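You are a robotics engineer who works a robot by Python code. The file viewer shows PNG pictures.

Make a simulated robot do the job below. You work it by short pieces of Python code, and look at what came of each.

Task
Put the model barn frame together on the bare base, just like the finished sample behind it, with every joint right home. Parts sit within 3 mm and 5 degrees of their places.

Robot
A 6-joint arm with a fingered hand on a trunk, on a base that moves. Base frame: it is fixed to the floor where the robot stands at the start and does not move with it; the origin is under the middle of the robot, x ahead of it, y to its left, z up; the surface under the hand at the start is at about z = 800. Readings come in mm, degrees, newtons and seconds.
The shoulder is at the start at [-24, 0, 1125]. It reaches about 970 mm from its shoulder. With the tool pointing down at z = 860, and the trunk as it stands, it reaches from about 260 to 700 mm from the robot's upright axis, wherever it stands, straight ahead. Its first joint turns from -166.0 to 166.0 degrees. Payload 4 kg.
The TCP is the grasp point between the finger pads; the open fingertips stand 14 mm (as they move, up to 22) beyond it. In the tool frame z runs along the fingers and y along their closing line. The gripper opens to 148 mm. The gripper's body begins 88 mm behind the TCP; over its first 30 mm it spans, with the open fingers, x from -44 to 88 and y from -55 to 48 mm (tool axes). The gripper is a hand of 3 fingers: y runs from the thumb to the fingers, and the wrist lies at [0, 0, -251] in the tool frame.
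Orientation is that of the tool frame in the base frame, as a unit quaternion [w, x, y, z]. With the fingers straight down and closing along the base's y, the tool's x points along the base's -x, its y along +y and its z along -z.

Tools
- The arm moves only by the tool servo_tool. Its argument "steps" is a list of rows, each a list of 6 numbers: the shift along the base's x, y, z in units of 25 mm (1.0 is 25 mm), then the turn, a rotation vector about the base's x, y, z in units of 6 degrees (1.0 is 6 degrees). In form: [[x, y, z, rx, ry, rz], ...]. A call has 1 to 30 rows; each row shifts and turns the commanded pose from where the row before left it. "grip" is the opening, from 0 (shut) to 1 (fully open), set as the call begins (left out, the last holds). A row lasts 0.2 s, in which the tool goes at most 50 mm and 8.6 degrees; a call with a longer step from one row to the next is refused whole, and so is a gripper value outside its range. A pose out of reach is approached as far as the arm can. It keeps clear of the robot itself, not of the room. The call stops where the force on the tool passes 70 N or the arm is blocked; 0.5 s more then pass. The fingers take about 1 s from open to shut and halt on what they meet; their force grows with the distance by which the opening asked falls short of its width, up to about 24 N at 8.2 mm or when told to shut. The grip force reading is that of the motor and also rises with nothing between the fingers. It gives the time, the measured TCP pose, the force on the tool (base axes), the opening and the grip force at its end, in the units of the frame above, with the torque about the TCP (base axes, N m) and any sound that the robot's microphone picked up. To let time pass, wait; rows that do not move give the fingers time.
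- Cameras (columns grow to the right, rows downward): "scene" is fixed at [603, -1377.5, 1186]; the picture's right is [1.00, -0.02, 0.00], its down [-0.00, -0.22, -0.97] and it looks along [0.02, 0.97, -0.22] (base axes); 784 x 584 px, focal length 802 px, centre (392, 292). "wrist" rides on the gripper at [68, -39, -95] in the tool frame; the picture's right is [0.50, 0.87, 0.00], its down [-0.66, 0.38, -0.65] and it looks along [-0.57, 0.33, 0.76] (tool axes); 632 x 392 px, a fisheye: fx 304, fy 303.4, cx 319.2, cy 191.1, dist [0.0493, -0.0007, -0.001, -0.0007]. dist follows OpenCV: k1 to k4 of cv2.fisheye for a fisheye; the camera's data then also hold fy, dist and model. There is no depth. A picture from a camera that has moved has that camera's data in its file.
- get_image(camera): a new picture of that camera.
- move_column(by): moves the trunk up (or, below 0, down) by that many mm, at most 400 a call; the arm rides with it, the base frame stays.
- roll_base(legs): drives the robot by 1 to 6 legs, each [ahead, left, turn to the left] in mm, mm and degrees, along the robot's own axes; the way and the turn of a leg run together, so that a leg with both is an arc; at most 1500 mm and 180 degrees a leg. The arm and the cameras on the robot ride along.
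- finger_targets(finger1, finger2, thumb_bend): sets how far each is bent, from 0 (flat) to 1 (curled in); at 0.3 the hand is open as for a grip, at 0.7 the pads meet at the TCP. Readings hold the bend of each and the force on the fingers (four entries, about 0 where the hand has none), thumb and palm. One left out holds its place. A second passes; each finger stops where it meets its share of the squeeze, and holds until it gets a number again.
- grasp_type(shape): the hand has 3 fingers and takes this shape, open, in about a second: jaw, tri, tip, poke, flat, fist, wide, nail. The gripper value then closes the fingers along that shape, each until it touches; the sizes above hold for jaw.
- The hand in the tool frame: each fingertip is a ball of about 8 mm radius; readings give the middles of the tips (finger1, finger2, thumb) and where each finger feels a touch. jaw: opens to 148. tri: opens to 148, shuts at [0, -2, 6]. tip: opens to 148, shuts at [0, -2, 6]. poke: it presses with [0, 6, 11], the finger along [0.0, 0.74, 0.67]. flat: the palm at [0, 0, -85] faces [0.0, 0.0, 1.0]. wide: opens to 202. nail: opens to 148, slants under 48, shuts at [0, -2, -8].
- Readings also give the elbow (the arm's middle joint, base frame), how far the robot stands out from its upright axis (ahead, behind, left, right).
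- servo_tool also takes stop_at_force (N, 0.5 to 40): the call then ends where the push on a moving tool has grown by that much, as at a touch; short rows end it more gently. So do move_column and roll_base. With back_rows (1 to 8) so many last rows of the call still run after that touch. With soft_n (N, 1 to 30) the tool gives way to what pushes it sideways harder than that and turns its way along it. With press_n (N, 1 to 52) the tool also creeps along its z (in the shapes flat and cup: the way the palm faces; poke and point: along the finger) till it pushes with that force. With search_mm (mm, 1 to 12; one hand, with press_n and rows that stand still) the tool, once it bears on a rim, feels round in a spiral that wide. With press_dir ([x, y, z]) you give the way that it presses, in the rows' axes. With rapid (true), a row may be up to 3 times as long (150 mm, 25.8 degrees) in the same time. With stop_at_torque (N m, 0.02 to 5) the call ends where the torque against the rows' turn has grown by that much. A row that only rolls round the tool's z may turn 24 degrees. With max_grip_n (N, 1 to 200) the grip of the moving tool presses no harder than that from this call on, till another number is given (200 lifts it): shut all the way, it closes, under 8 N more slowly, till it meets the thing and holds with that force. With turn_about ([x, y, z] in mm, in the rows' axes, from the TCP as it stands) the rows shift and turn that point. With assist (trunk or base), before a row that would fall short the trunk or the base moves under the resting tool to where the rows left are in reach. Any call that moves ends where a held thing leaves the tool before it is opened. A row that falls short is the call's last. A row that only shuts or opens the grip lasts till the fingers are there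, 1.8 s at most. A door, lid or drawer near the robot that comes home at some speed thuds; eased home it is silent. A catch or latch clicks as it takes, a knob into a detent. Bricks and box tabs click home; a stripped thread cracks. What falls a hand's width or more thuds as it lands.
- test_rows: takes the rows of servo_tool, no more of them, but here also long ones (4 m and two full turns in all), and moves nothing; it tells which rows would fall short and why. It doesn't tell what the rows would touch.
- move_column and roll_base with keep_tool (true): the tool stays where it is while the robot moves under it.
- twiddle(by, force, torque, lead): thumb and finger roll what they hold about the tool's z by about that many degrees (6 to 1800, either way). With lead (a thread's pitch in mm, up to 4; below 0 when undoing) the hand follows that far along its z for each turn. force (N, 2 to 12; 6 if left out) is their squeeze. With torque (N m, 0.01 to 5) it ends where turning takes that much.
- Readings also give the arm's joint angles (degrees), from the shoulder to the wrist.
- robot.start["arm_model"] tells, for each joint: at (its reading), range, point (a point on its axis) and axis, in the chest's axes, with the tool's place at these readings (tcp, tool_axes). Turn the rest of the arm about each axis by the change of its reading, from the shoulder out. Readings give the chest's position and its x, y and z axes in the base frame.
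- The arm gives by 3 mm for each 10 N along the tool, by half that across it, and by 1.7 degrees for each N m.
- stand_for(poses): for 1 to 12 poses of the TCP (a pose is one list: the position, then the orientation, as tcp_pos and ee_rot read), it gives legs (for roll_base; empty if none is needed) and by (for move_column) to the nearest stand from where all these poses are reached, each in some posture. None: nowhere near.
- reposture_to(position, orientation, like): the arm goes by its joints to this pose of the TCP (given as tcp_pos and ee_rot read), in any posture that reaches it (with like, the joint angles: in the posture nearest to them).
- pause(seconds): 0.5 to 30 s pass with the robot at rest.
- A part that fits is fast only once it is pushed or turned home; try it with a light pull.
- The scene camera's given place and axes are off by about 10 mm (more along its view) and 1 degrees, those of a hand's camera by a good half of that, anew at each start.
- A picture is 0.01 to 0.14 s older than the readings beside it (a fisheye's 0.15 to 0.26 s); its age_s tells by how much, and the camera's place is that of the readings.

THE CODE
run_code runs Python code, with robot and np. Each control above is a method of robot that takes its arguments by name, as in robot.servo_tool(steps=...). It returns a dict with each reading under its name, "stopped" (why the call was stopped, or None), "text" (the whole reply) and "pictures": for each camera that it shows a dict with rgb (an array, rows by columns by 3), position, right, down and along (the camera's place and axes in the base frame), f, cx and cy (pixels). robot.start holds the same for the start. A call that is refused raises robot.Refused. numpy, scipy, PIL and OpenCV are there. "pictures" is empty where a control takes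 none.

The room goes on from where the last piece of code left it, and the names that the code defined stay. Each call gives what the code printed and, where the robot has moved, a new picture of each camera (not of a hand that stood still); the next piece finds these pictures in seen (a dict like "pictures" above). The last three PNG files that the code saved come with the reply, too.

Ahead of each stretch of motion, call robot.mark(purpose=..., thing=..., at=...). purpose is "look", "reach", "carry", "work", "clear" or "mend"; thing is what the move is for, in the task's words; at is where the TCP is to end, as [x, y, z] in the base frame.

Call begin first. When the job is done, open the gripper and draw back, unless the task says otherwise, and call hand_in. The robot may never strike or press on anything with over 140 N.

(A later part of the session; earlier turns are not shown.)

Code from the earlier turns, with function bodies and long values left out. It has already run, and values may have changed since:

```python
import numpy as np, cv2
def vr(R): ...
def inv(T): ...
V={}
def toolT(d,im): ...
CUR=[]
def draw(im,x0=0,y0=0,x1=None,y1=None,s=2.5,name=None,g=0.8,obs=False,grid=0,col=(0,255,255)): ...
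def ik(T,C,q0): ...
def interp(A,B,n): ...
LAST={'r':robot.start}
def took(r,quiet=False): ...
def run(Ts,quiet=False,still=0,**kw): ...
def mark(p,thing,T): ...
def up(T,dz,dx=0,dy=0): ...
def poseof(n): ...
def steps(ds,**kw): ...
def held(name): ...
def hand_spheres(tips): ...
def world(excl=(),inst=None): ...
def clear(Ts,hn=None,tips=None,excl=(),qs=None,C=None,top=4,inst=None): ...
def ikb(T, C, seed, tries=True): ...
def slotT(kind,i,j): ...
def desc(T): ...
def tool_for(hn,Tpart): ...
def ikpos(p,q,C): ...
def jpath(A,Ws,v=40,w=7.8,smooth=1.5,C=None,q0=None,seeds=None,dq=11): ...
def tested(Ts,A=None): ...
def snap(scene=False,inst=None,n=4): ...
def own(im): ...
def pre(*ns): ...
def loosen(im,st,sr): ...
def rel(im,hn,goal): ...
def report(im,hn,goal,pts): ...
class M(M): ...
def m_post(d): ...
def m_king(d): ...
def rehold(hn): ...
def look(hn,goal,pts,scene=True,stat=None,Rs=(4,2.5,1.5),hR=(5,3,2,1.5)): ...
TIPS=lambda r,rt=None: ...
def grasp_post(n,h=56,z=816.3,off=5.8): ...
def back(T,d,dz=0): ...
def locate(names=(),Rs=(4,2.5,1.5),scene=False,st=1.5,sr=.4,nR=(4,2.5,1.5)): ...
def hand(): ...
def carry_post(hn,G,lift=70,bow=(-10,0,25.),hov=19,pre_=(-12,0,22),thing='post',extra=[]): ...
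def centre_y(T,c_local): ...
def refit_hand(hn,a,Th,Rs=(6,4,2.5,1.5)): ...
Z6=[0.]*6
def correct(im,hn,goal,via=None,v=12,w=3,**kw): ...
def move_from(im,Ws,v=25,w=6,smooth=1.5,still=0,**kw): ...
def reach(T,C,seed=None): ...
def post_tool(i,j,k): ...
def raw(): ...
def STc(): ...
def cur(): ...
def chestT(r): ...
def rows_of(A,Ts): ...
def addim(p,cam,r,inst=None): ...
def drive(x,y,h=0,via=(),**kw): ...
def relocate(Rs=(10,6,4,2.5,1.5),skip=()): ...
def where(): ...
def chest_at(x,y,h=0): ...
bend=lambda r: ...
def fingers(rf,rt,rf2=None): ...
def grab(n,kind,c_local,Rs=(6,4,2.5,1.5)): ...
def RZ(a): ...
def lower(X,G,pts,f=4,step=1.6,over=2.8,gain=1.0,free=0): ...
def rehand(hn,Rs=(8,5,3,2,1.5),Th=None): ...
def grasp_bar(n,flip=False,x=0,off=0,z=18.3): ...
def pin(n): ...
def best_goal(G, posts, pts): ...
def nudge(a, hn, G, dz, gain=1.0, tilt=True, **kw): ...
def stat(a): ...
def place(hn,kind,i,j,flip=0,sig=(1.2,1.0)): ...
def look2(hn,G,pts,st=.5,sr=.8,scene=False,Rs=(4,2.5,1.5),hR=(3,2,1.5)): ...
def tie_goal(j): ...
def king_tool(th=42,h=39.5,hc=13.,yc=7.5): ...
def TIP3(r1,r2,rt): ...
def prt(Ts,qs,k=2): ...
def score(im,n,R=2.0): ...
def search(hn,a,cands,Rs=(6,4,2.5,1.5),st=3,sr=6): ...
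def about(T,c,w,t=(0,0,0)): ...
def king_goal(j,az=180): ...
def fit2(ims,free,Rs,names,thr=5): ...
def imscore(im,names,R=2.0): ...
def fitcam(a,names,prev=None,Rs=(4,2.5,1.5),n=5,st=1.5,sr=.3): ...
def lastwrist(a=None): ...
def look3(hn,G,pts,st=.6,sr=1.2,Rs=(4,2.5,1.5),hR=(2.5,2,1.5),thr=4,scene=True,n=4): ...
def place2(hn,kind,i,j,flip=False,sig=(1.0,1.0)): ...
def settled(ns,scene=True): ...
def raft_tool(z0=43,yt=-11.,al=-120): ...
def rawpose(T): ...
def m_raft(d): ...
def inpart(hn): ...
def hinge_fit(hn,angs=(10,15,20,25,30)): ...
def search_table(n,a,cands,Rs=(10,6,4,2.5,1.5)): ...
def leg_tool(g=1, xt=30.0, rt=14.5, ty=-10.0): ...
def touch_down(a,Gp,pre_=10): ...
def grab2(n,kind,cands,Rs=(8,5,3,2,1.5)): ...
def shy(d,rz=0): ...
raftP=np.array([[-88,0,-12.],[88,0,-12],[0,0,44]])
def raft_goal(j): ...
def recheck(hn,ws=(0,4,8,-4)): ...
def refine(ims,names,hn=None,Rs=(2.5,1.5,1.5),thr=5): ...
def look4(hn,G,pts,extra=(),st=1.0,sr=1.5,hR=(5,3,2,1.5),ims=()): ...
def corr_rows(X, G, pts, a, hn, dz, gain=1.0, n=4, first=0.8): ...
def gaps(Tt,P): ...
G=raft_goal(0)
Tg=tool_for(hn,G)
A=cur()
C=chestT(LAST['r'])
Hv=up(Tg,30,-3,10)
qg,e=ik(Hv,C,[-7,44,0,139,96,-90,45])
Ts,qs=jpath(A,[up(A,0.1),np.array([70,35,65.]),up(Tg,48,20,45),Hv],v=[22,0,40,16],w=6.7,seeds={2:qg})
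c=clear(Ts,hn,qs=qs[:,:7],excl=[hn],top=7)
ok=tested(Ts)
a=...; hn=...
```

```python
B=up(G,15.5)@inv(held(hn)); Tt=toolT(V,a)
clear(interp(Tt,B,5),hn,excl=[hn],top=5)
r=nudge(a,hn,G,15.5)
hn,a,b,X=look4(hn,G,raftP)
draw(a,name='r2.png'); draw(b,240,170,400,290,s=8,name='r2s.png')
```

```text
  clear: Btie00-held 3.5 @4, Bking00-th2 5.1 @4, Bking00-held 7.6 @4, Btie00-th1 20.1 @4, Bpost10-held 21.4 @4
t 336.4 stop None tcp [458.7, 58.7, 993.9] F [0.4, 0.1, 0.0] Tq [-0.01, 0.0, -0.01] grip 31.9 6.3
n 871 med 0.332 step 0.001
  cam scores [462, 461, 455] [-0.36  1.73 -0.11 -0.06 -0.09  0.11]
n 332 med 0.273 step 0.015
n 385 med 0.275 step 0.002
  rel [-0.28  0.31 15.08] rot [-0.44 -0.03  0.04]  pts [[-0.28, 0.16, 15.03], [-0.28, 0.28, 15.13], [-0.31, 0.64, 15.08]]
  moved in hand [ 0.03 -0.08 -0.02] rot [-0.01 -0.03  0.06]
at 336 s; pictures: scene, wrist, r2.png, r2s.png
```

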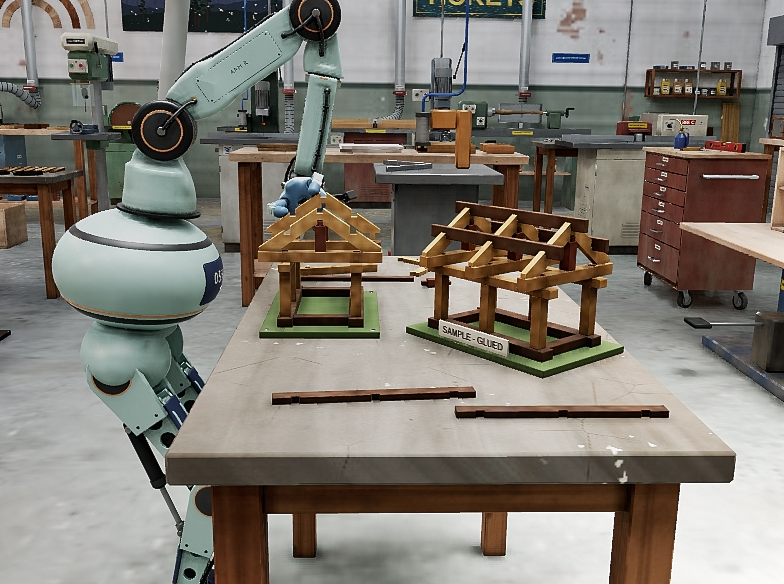

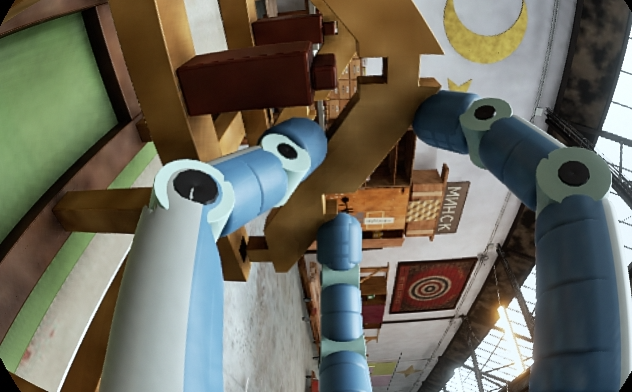

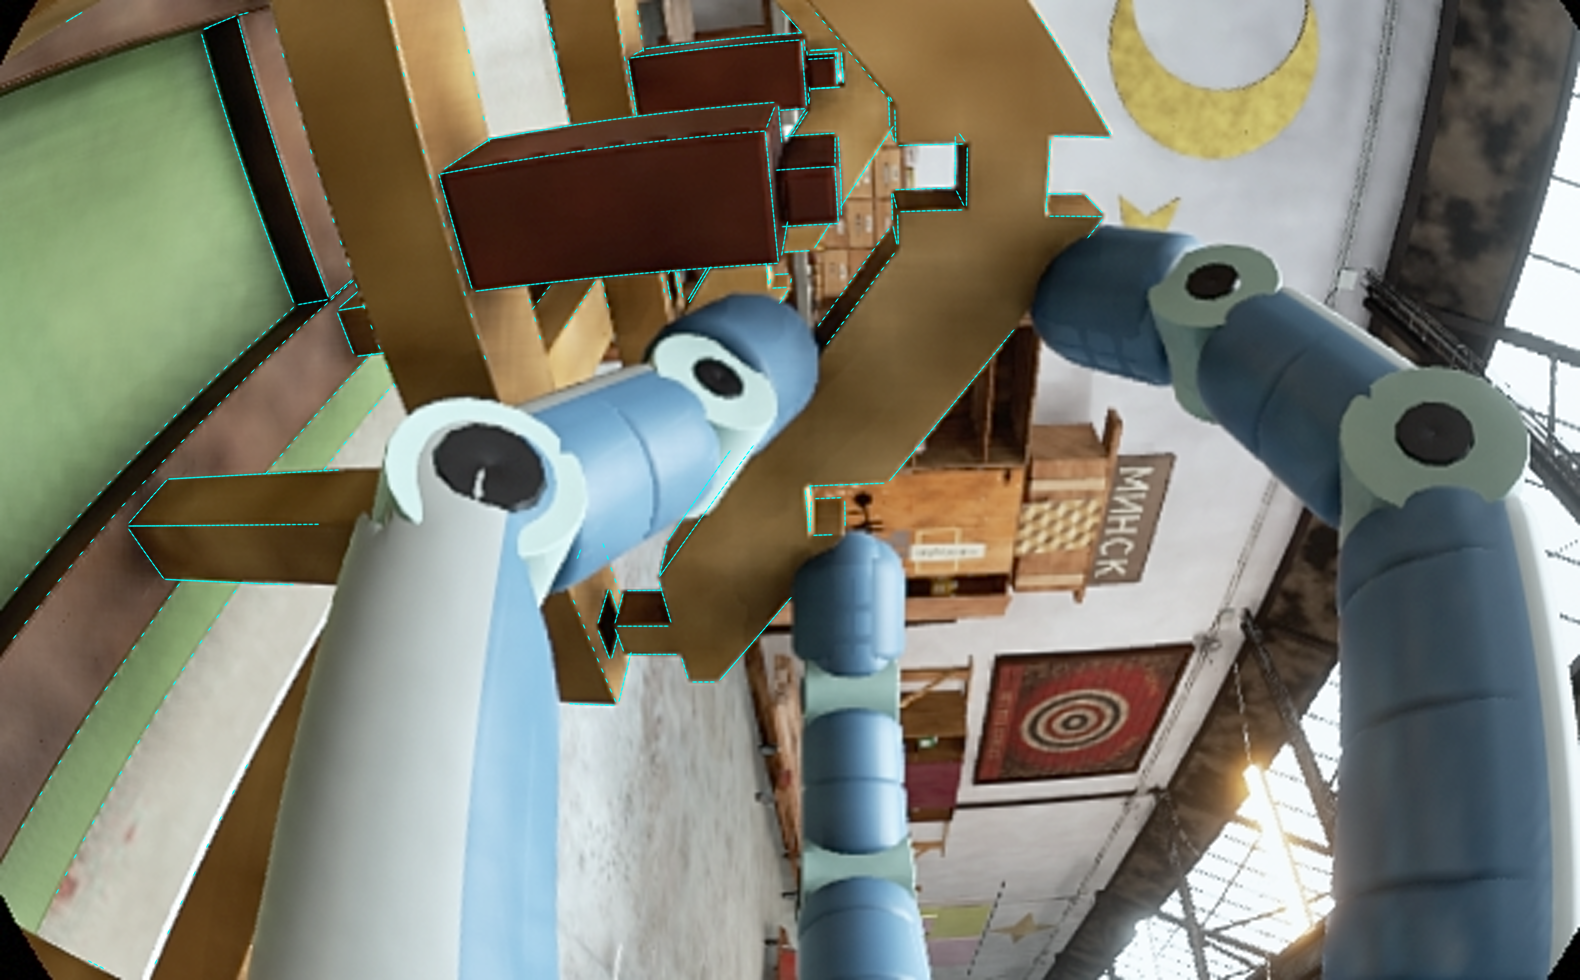

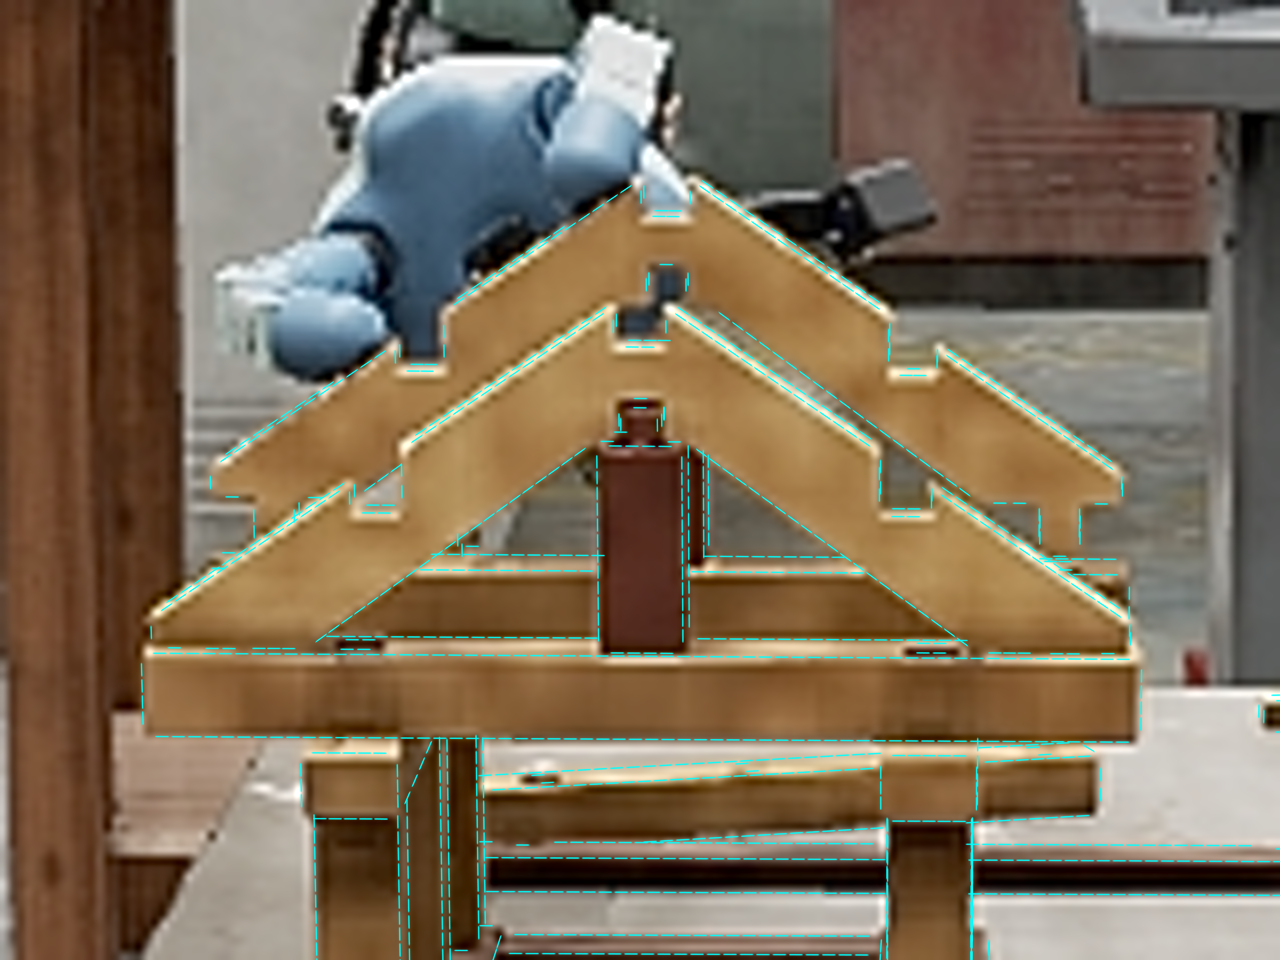

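```python
rows=corr_rows(X,G,raftP,a,hn,8.5,n=4)
r=took(robot.servo_tool(steps=rows+[Z6]*2,stop_at_force=2.5)); hand()
hn,a,b,X=look4(hn,G,raftP)
draw(a,120,0,480,330,s=4,name='r2.png'); draw(b,240,170,400,290,s=8,name='r2s.png')
```

```text
t 338.0 stop None tcp [457.8, 58.7, 986.5] F [-0.5, 0.1, -0.6] Tq [0.01, 0.03, 0.01] grip 31.9 6.6
  bend [0.54, 0.56, 0.68] forces [2.5, 4.1, 0.0, 0.1, 6.8, 0.0] tips [[33.1, 16.9, 7.4], [-28.8, 17.6, 5.4], [-0.3, -15.2, 9.1]] touch [[32.7, 10.8, 8.3], [-28.9, 11.2, 7.1], [0.8, -11.0, 8.3]]
n 884 med 0.315 step 0.008
  cam scores [481, 481, 481] [ 0.24  1.68 -0.66  0.07 -0.09  0.16]
n 315 med 0.271 step 0.017
n 370 med 0.257 step 0.007
  rel [-0.19 -0.01  8.99] rot [-0.11  0.04 -0.18]  pts [[-0.2, 0.24, 9.06], [-0.2, -0.31, 8.93], [-0.16, 0.08, 8.99]]
  moved in hand [-0.01 -0.01  0.13] rot [ 0.05  0.04 -0.01]
at 338 s; pictures: scene, wrist, r2.png, r2s.png
```

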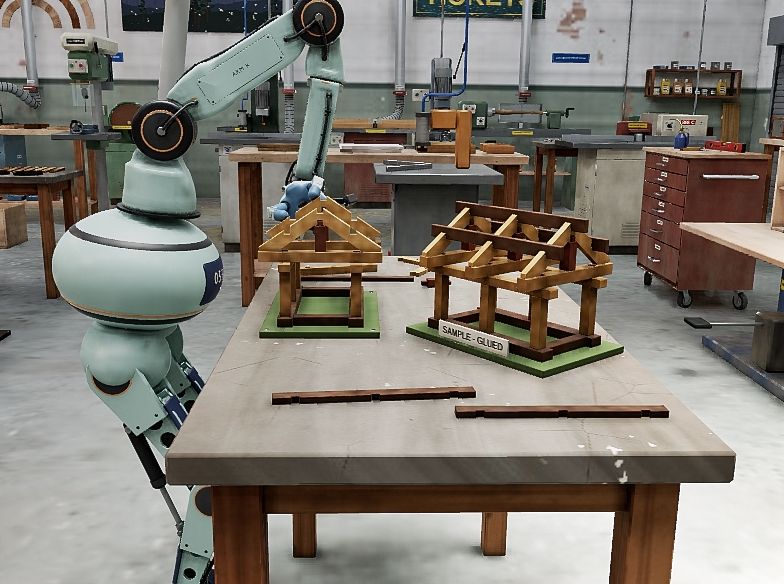

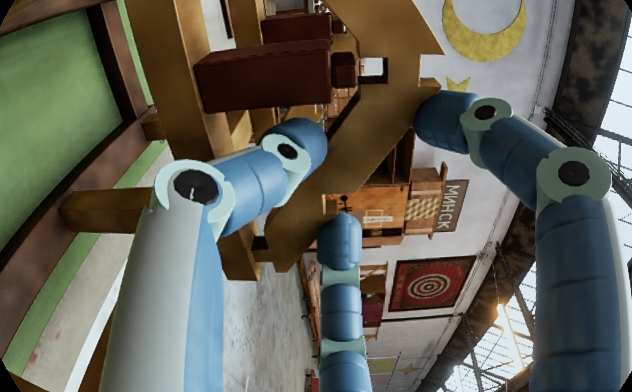

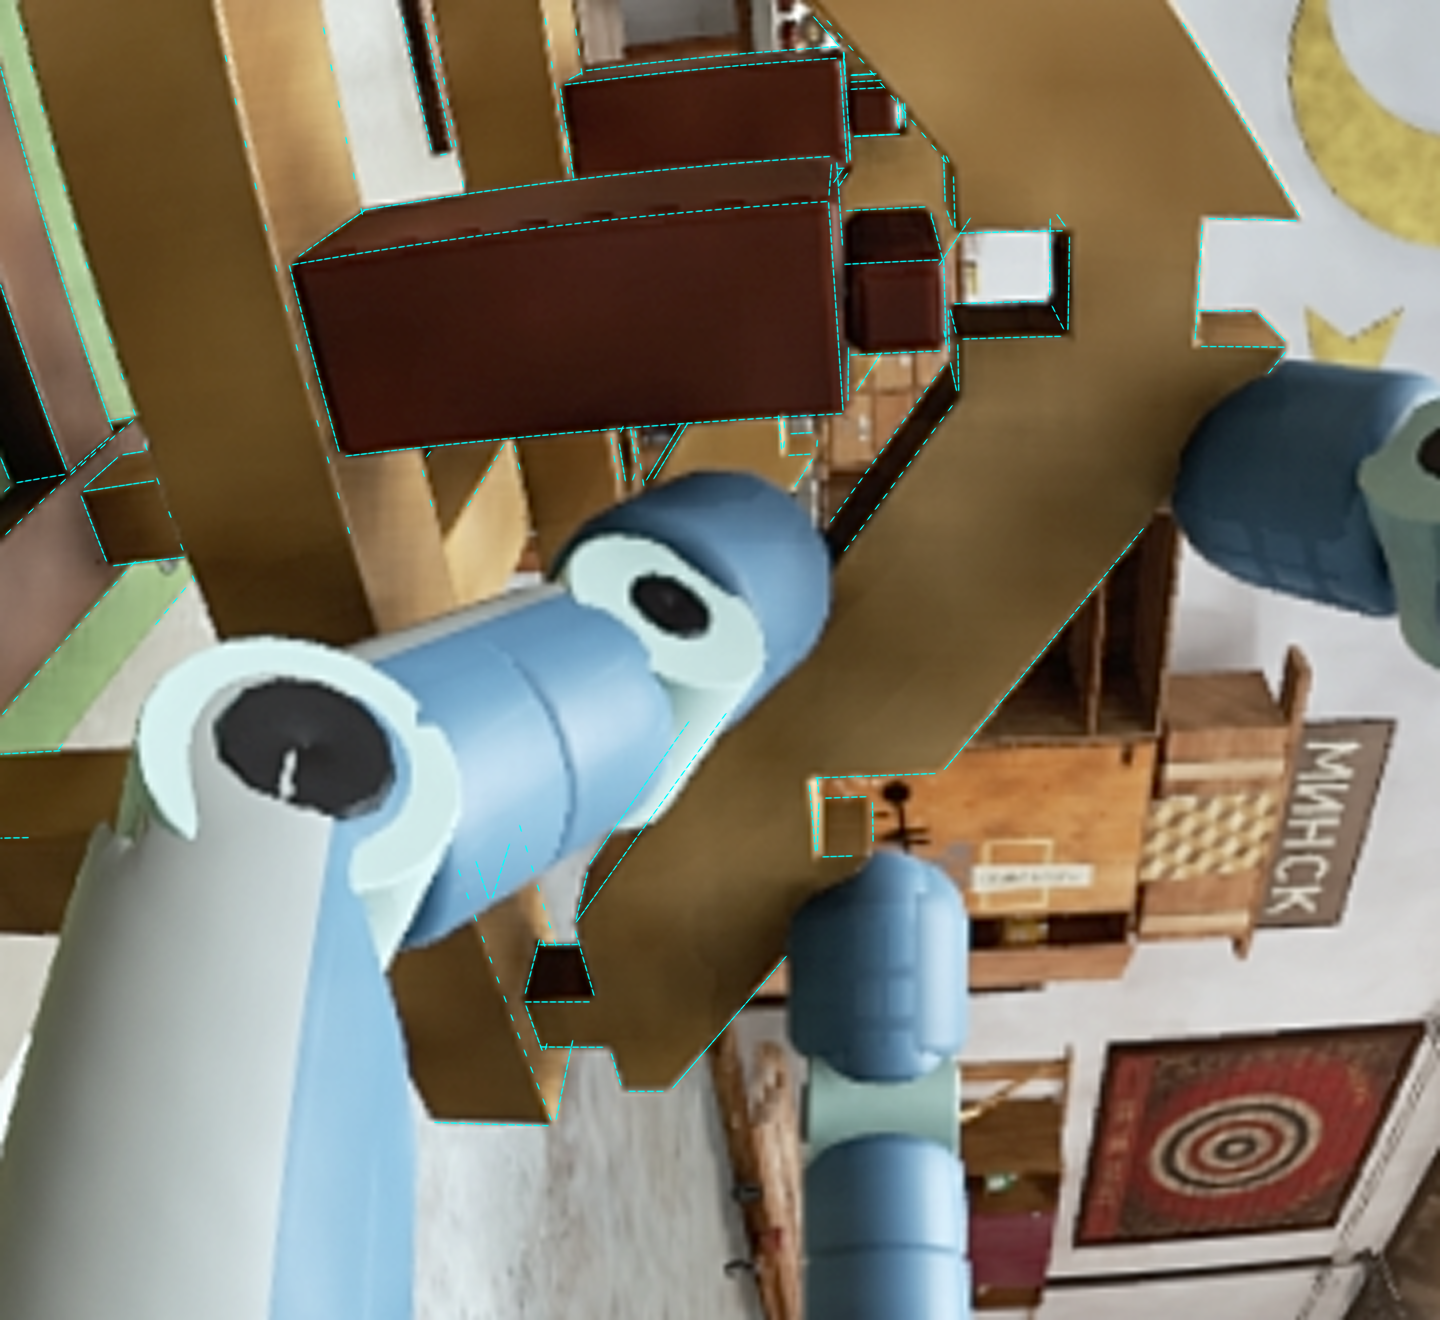

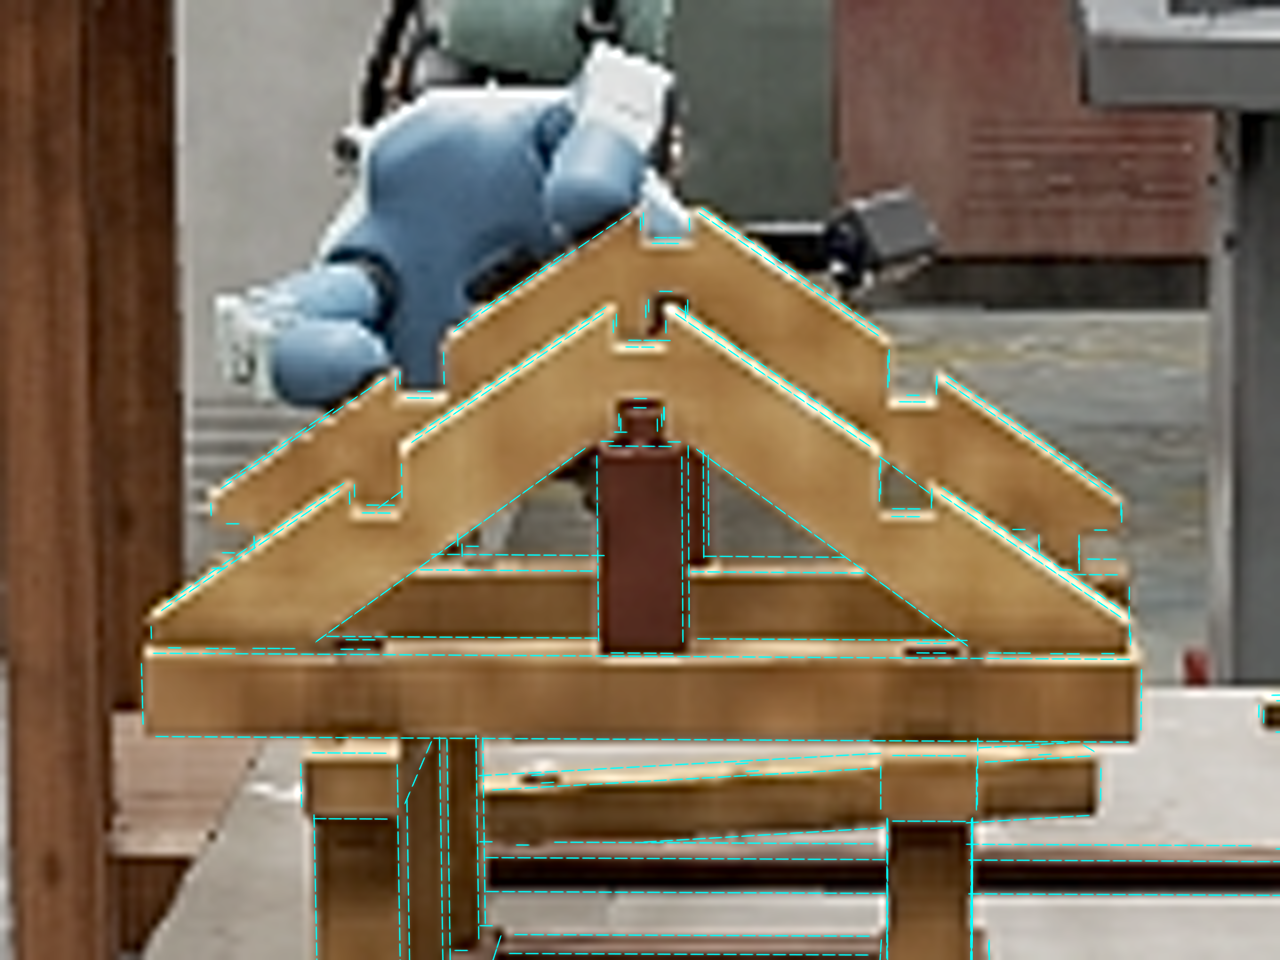

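```python
r=steps([[0,0,-1.25]]*6+[[0,0,0]]*2,stop_at_force=2.5); hand()
hn,a,b,X=look4(hn,G,raftP)
draw(a,120,0,480,330,s=4,name='r2.png'); draw(b,240,170,400,290,s=8,name='r2s.png')
for rf,rt in((39,19),(41,20),(42,21)):
    clear([toolT(V,a)],tips=TIPS(rf,rt),excl=[hn],top=3)
```

```text
t 339.8 stop None tcp [459.3, 58.6, 979.7] F [0.3, -0.4, -0.6] Tq [-0.01, 0.02, 0.03] grip 31.9 6.8
  bend [0.54, 0.56, 0.68] forces [2.5, 3.9, 0.0, 0.0, 6.8, 0.0] tips [[33.1, 16.9, 7.4], [-28.8, 17.6, 5.4], [-0.3, -15.2, 9.1]] touch [[33.2, 11.4, 8.1], [-29.3, 11.0, 7.6], [0.1, -10.9, 8.1]]
n 932 med 0.346 step 0.002
  cam scores [496, 489, 488] [-0.22  2.2  -0.52  0.02 -0.06  0.14]
n 272 med 0.331 step 0.008
n 307 med 0.316 step 0.006
  rel [-0.18  0.56  2.12] rot [-0.19  0.2  -0.45]  pts [[-0.22, 1.21, 2.43], [-0.22, -0.18, 1.82], [-0.02, 0.7, 2.12]]
  moved in hand [-0.08  0.35  0.11] rot [-0.1   0.17 -0.29]
  clear: Bking00-th2 3.6 @0, Btie00-th1 5.6 @0, Bpost-11-palm 20.5 @0
  clear: Bking00-th2 3.2 @0, Btie00-th1 5.1 @0, Bpost-11-palm 20.5 @0
  clear: Bking00-th2 2.8 @0, Btie00-th1 4.6 @0, Bpost-11-palm 20.5 @0
at 340 s; pictures: scene, wrist, r2.png, r2s.png
```

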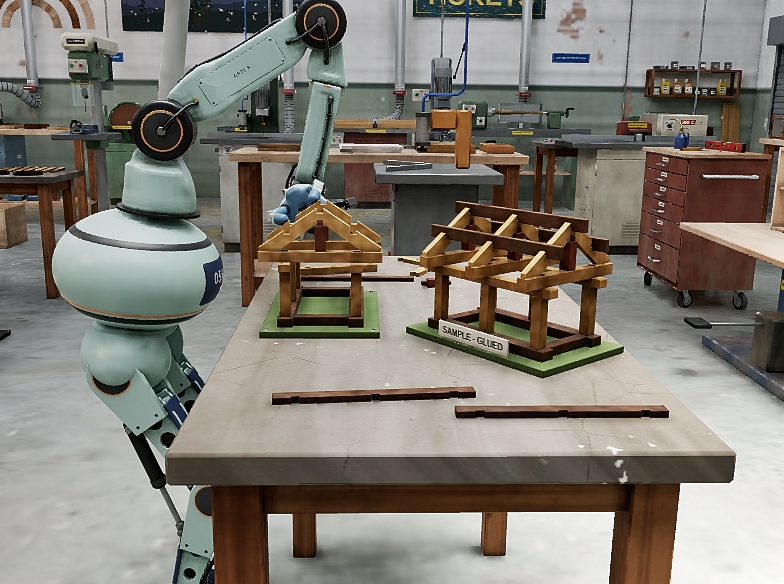

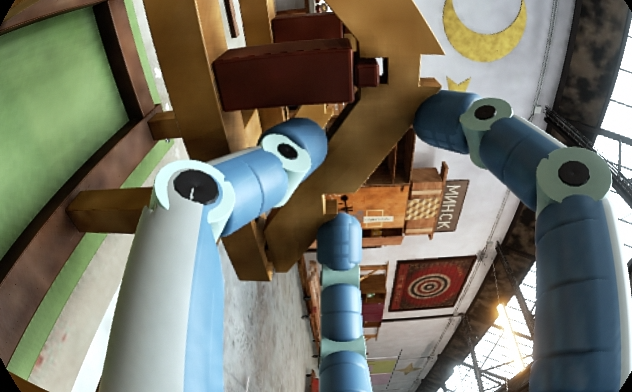

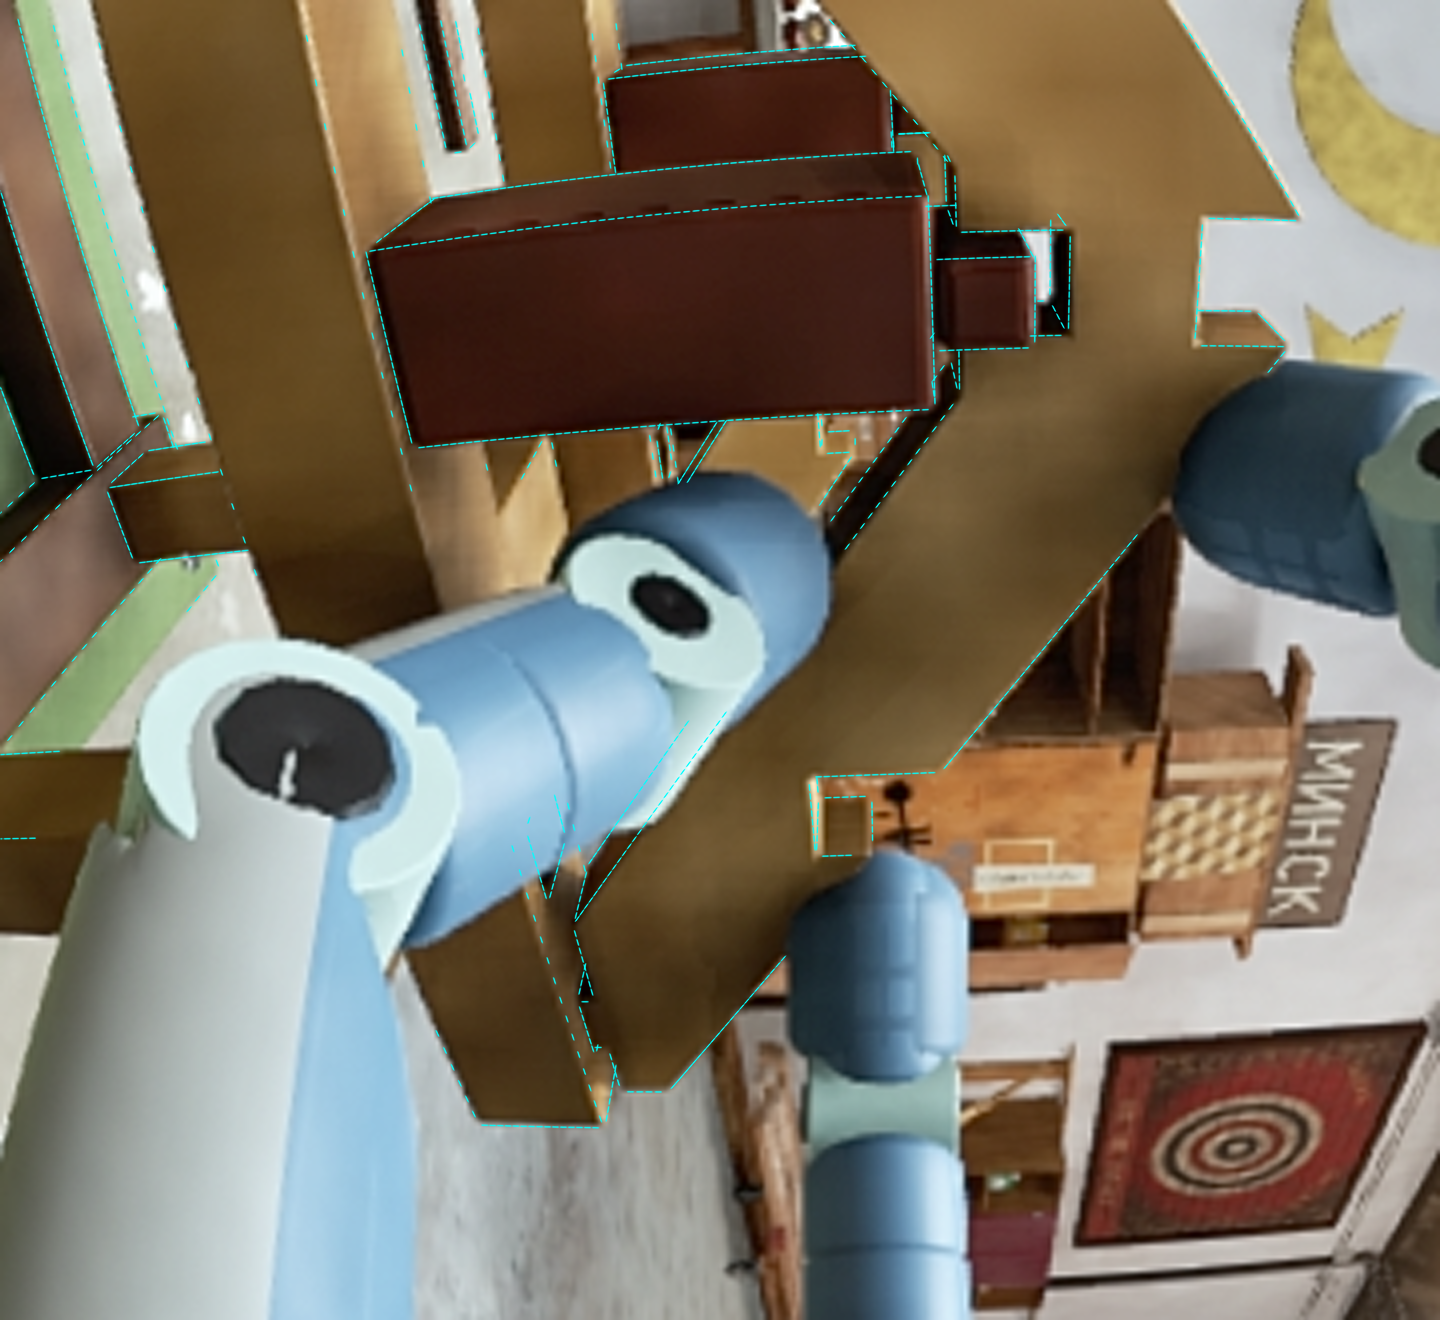

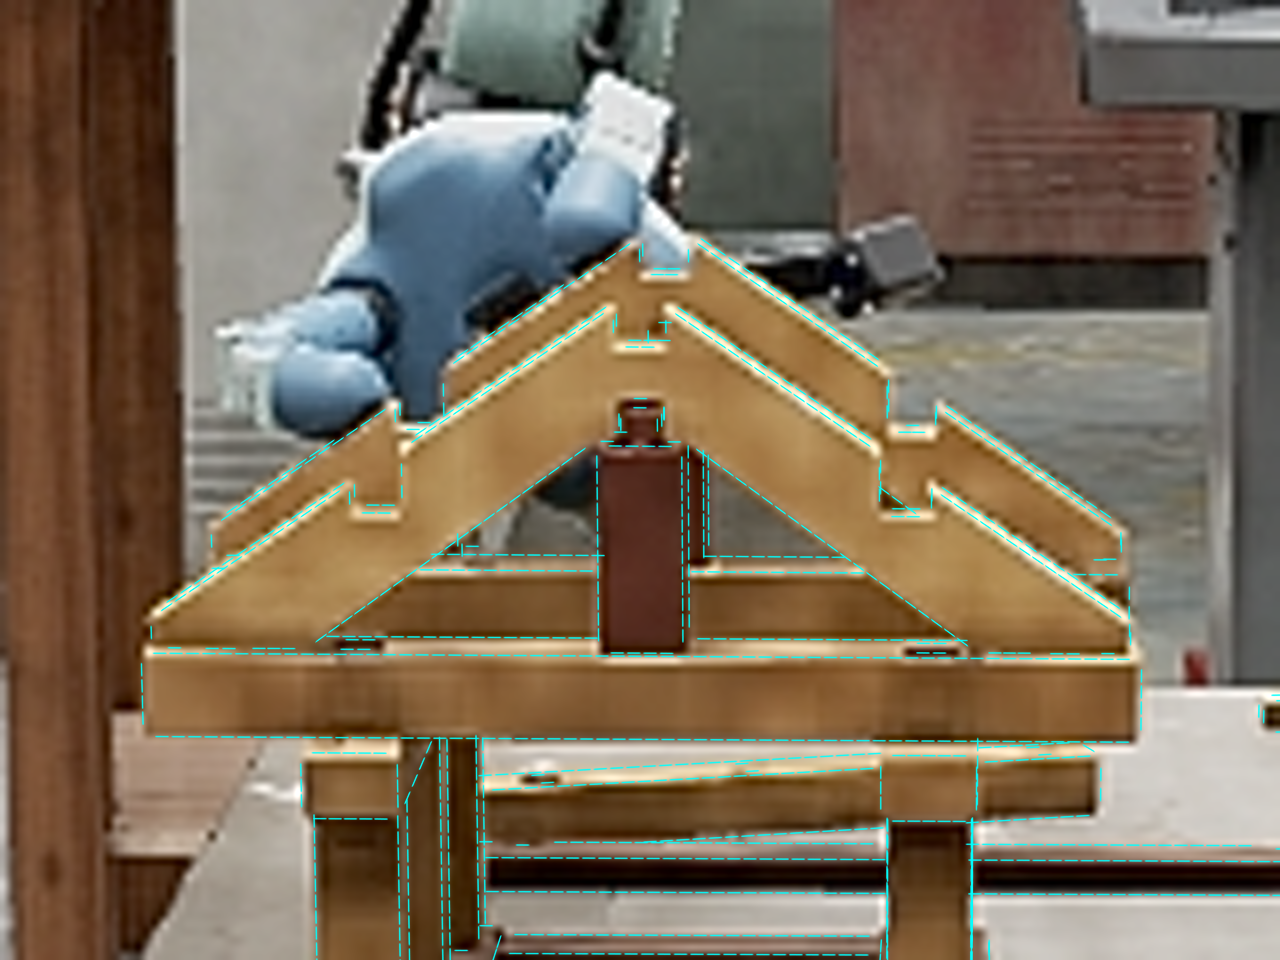

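```python
r=steps([[0,0,-1.1]])
mark('clear','rafter pair',cur())
fingers(42,20.5)
n=place2(hn,'raft',0,0,flip=True); print(n)
pv=lastwrist(); a,b=snap(True); fitcam(a,[m for m in CUR if m!=n],pv,n=3)
refine([a,b],[n,'Bking00'])
draw(a,120,0,480,330,s=4,name='r2.png'); draw(b,240,170,400,290,s=8,name='r2s.png')
gaps(toolT(V,a),poseof(n))
```

```text
t 340.4 stop None tcp [458.4, 58.3, 976.9] F [-0.5, 0.2, -1.6] Tq [-0.04, -0.02, 0.0] grip 31.9 6.8
t 341.5 stop None tcp [458.4, 58.3, 977.1] F [-0.5, 0.3, 1.0] Tq [-0.01, 0.01, 0.01] grip 42.2 0.1
  bend [0.51, 0.51, 0.64] forces [0.0, 0.0, 0.1, 0.1, 0.1, 0.0] tips [[38.3, 22.5, 7.2], [-38.6, 21.6, 6.4], [-0.9, -20.9, 6.9]] touch None
Braft00
n 895 med 0.321 step 0.016
  cam scores [479, 474, 465] [ 0.72  2.77 -0.97  0.06 -0.11  0.25]
n 4131 med 0.177 step 0.053
n 4137 med 0.177 step 0.108
   Braft00 [ 0.66  0.24  0.25 -0.23 -0.07 -0.52] [0.09, 0.32, 0.07, 0.31, 0.06, 0.18]
   Bking00 [ 0.33  0.42  0.01  0.   -0.    0.63] [0.1, 0.14, 0.04, 0.04, 0.04, 0.36]
  tips [[17.9, -4.1, 77.9], [80.7, -3.3, 33.4], [25.6, -6.7, 19.9]] gaps 3.8 2.3 2.0
at 342 s; pictures: scene, wrist, r2.png, r2s.png
```

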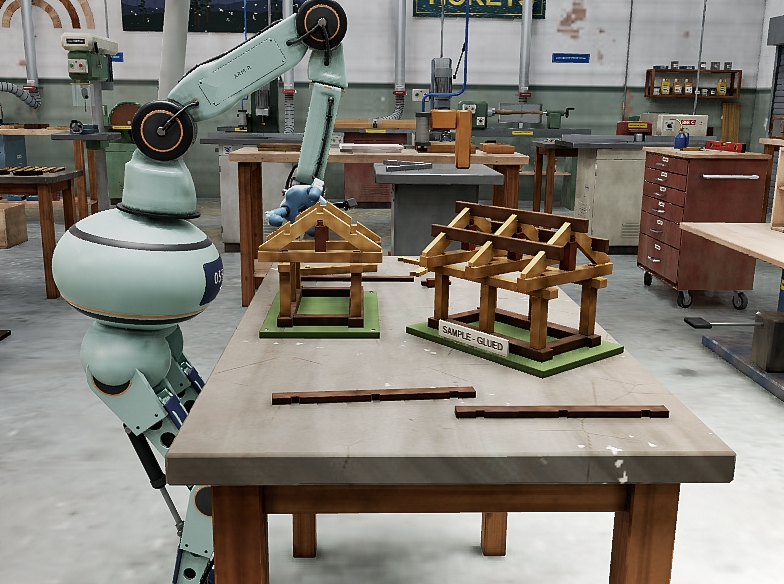

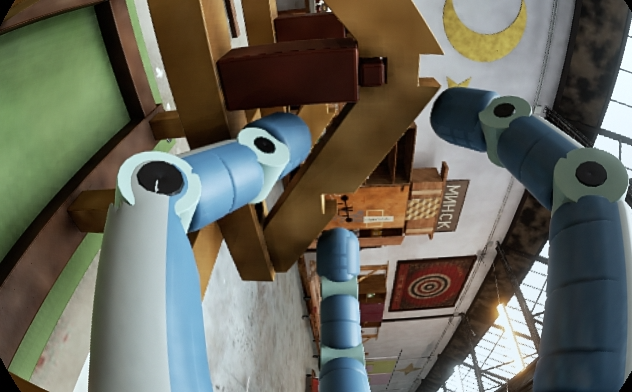

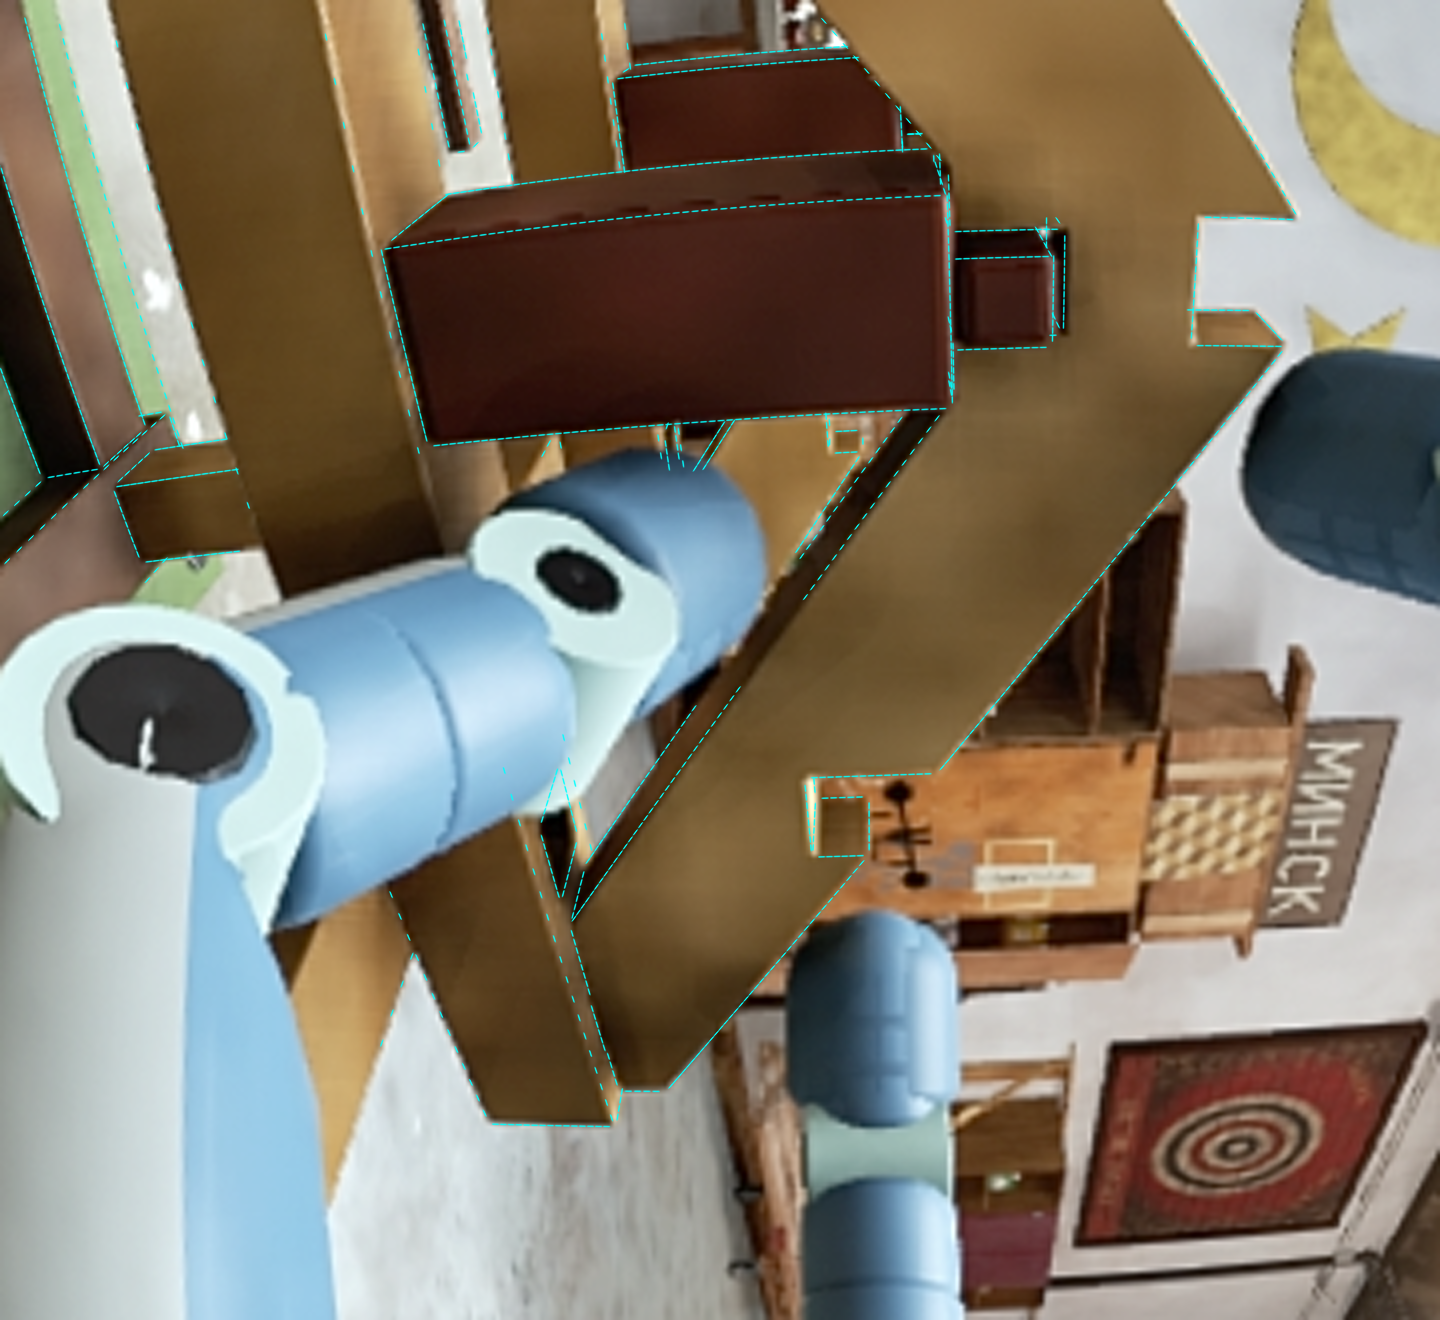

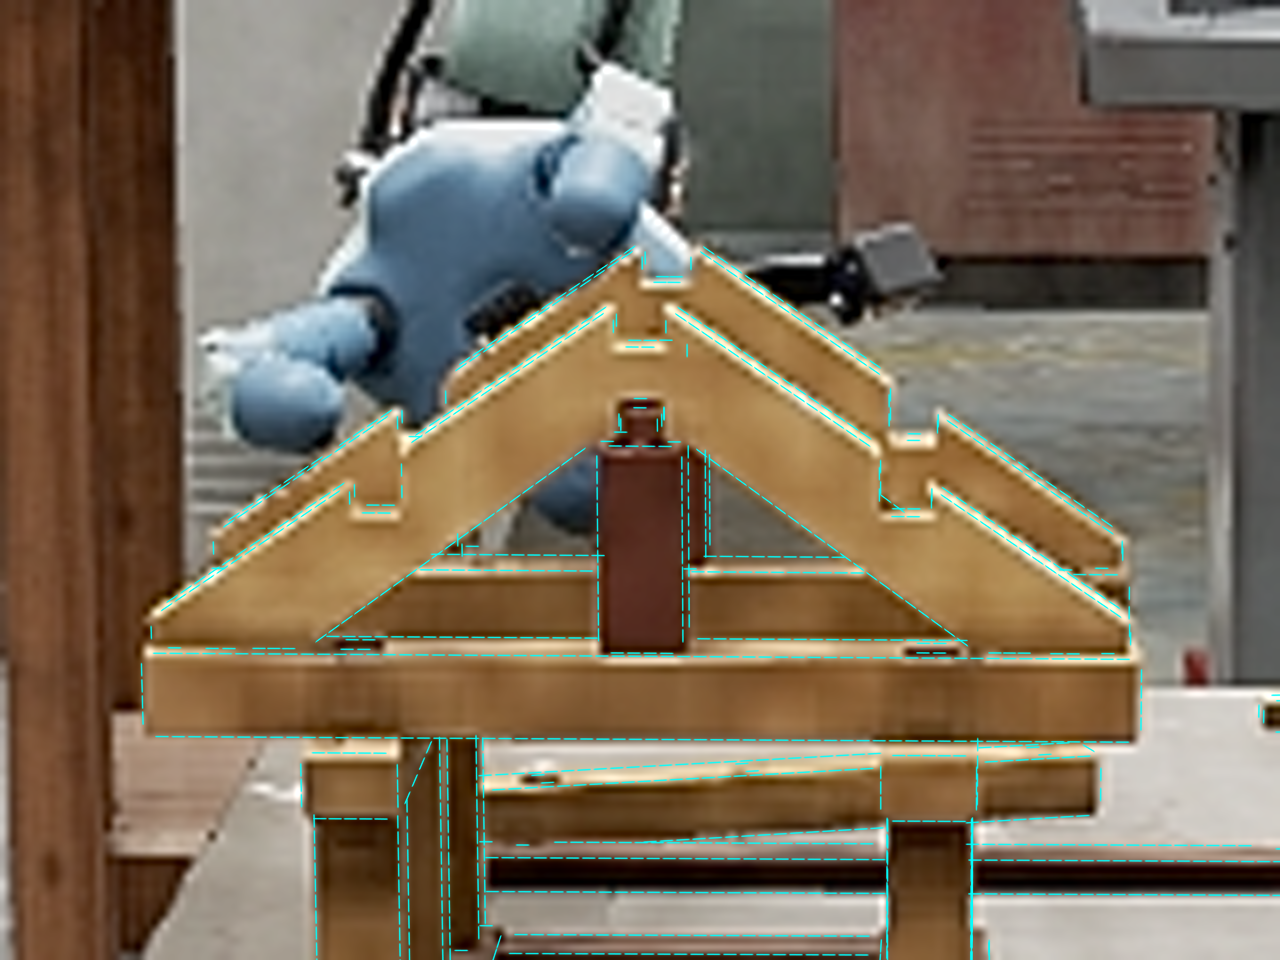

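```python
pin(n); C=chestT(LAST['r']); A=cur(); print(np.round(LAST['r']['joint angles']))
Gt=tie_goal(1); print(desc(Gt))
for flip in (False,True):
    Gp=grasp_bar('T3',flip,off=3,z=20.5); print(flip,desc(Gp),reach(Gp,C))
    clear([Gp],tips=TIPS(36,36),excl=['T3','table'],top=3)
    Th=inv(Gp)@poseof('T3')
    for F in (0,180):
        Tg=Gt@RZ(F)@inv(Th)
        if abs(vr(Tg[:3,:3]@Gp[:3,:3].T)[2])<90:
            print('   place',F,desc(Tg),reach(Tg,C)); clear([Tg],tips=TIPS(33,26),excl=['T3'],top=4)
```

```text
[ -8.  43.   0. 141.  93. -88.  46.]
  tenons [[0.29, 0.13], [0.13, -0.0]]
[491.91 152.03 921.56] rot [0.   0.   1.68]
False [488.93 418.57 819.59] rot [177.46  30.13   0.  ] [[-25, 30, 0, 132, -16, 12, 111], [-25, 30, 0, 132, 164, -12, -69]]
  clear: table-f12 5.0 @0, U3-f21 21.0 @0, R1-f11 102.7 @0
   place 0 [492.   149.03 942.06] rot [179.98   2.65   0.  ] [[21, 9, 0, 133, 5, 30, 63]]
  clear: Bplate-10-f22 15.6 @0, Bplate10-f12 15.9 @0, Bpost-11-f22 19.5 @0, Bpost11-f12 19.5 @0
True [486.95 424.24 819.59] rot [  30.13 -177.46   -0.  ] [[-25, 30, 0, 132, -16, 12, -68], [-25, 30, 0, 132, 164, -12, 112]]
  clear: table-f12 5.0 @0, U3-th1 16.9 @0, R1-th1 122.9 @0
   place 0 [491.82 155.03 942.06] rot [   2.65 -179.98   -0.  ] [[20, 9, 0, 134, 5, 30, -115]]
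  clear: Bplate-10-f12 15.7 @0, Bplate10-f22 15.9 @0, Bpost11-f22 19.5 @0, Bpost-11-f12 19.5 @0
at 342 s; pictures: none, as the robot has not moved
```

```python
Gp=grasp_bar('T3',False,off=3,z=20.5)
W1=up(A,2,-1.5,28)
for bow in ([30,0,45.],[40,0,60.]):
    Ts,qs=jpath(A,[W1,np.array(bow),up(Gp,60),up(Gp,38)],v=[12,0,45,25],w=7.8,seeds={2:[-25,30,0,132,-16,12,111]})
    clear(Ts[:3],qs=qs[:3,:7],top=4); clear(Ts[3:],qs=qs[3:,:7],tips=TIPS(42,36),top=6); tested(Ts)
prt(Ts,qs)
```

```text
rows 23 min [-25.  -2.   0. 133. -11. -88.  46.] max [ -9.  43.   0. 163.  97.  19. 106.] end [-25.  23.   0. 133. -11.  17. 106.]
  clear: Braft00-f22 -1.1 @0, Btie00-th2 3.9 @0, Bking00-th2 4.2 @0, Bpost-11-palm 18.8 @0
  clear: Bpost-11-f21 23.7 @6, Braft00-f22 24.3 @0, T3-f22 27.7 @19, Bplate-10-f21 30.0 @7, Bking00-th2 31.2 @0, Btie00-th2 31.5 @0
  test: would fall short: row 5, 6, 7, 8, 9, 10, 11, 12, 13, 14, 15, 16, 17, 18, 20 (row 5: joint 3 at its end (1 is at the shoulder); short by 4.0 mm and 3.0 degrees; another posture of the arm reaches the last pose; with assist the robot looks for a place from which the rows are in reach)
  rows 23 min [-25.  -4.   0. 133. -11. -88.  46.] max [ -9.  43.   0. 162.  97.  19. 106.] end [-25.  23.   0. 133. -11.  17. 106.]
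  clear: Braft00-f22 -1.1 @0, Btie00-th2 4.0 @0, Bking00-th2 4.2 @0, Bpost-11-palm 18.9 @0
  clear: Braft00-f22 24.8 @0, T3-f22 27.7 @19, Bking00-th2 31.9 @0, Btie00-th2 32.9 @0, Bpost-11-f21 33.2 @5, Bplate-10-th0 38.8 @0
  test: would fall short: row 5, 6, 7, 8, 9, 10, 11, 12, 13, 14, 15, 16, 17, 19 (row 5: joint 3 at its end (1 is at the shoulder); short by 5.0 mm and 3.0 degrees; another posture of the arm reaches the last pose; with assist the robot looks for a place from which the rows are in reach)
[[ 459   62  975    8 -100   -4   -9   43    0  142   94  -88   47]
 [ 459   85  977   10  -99   -5  -13   42    0  142   97  -87   46]
 [ 470  109  986   25  -95  -20  -17   33    0  149   91  -80   50]
 [ 482  135  993   40  -84  -36  -19   22    0  155   83  -72   55]
 [ 494  164  997   53  -69  -49  -19   12    0  159   73  -62   60]
 [ 504  201  997   63  -48  -60  -17    3    0  162   61  -50   66]
 [ 513  247  989   66  -25  -71  -13   -3    0  162   46  -35   74]
 [ 514  298  970   57   -3  -82  -11   -3    0  157   30  -19   83]
 [ 510  342  944   39    9  -92  -12    2    0  151   16   -4   91]
 [ 502  380  916   19   11  -98  -17   10    0  143    3    8   98]
 [ 491  412  885    3    3 -100  -23   18    0  135   -7   18  103]
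 [ 489  419  858    0    0 -100  -25   23    0  133  -11   17  106]]
at 342 s; pictures: scene, wrist
```

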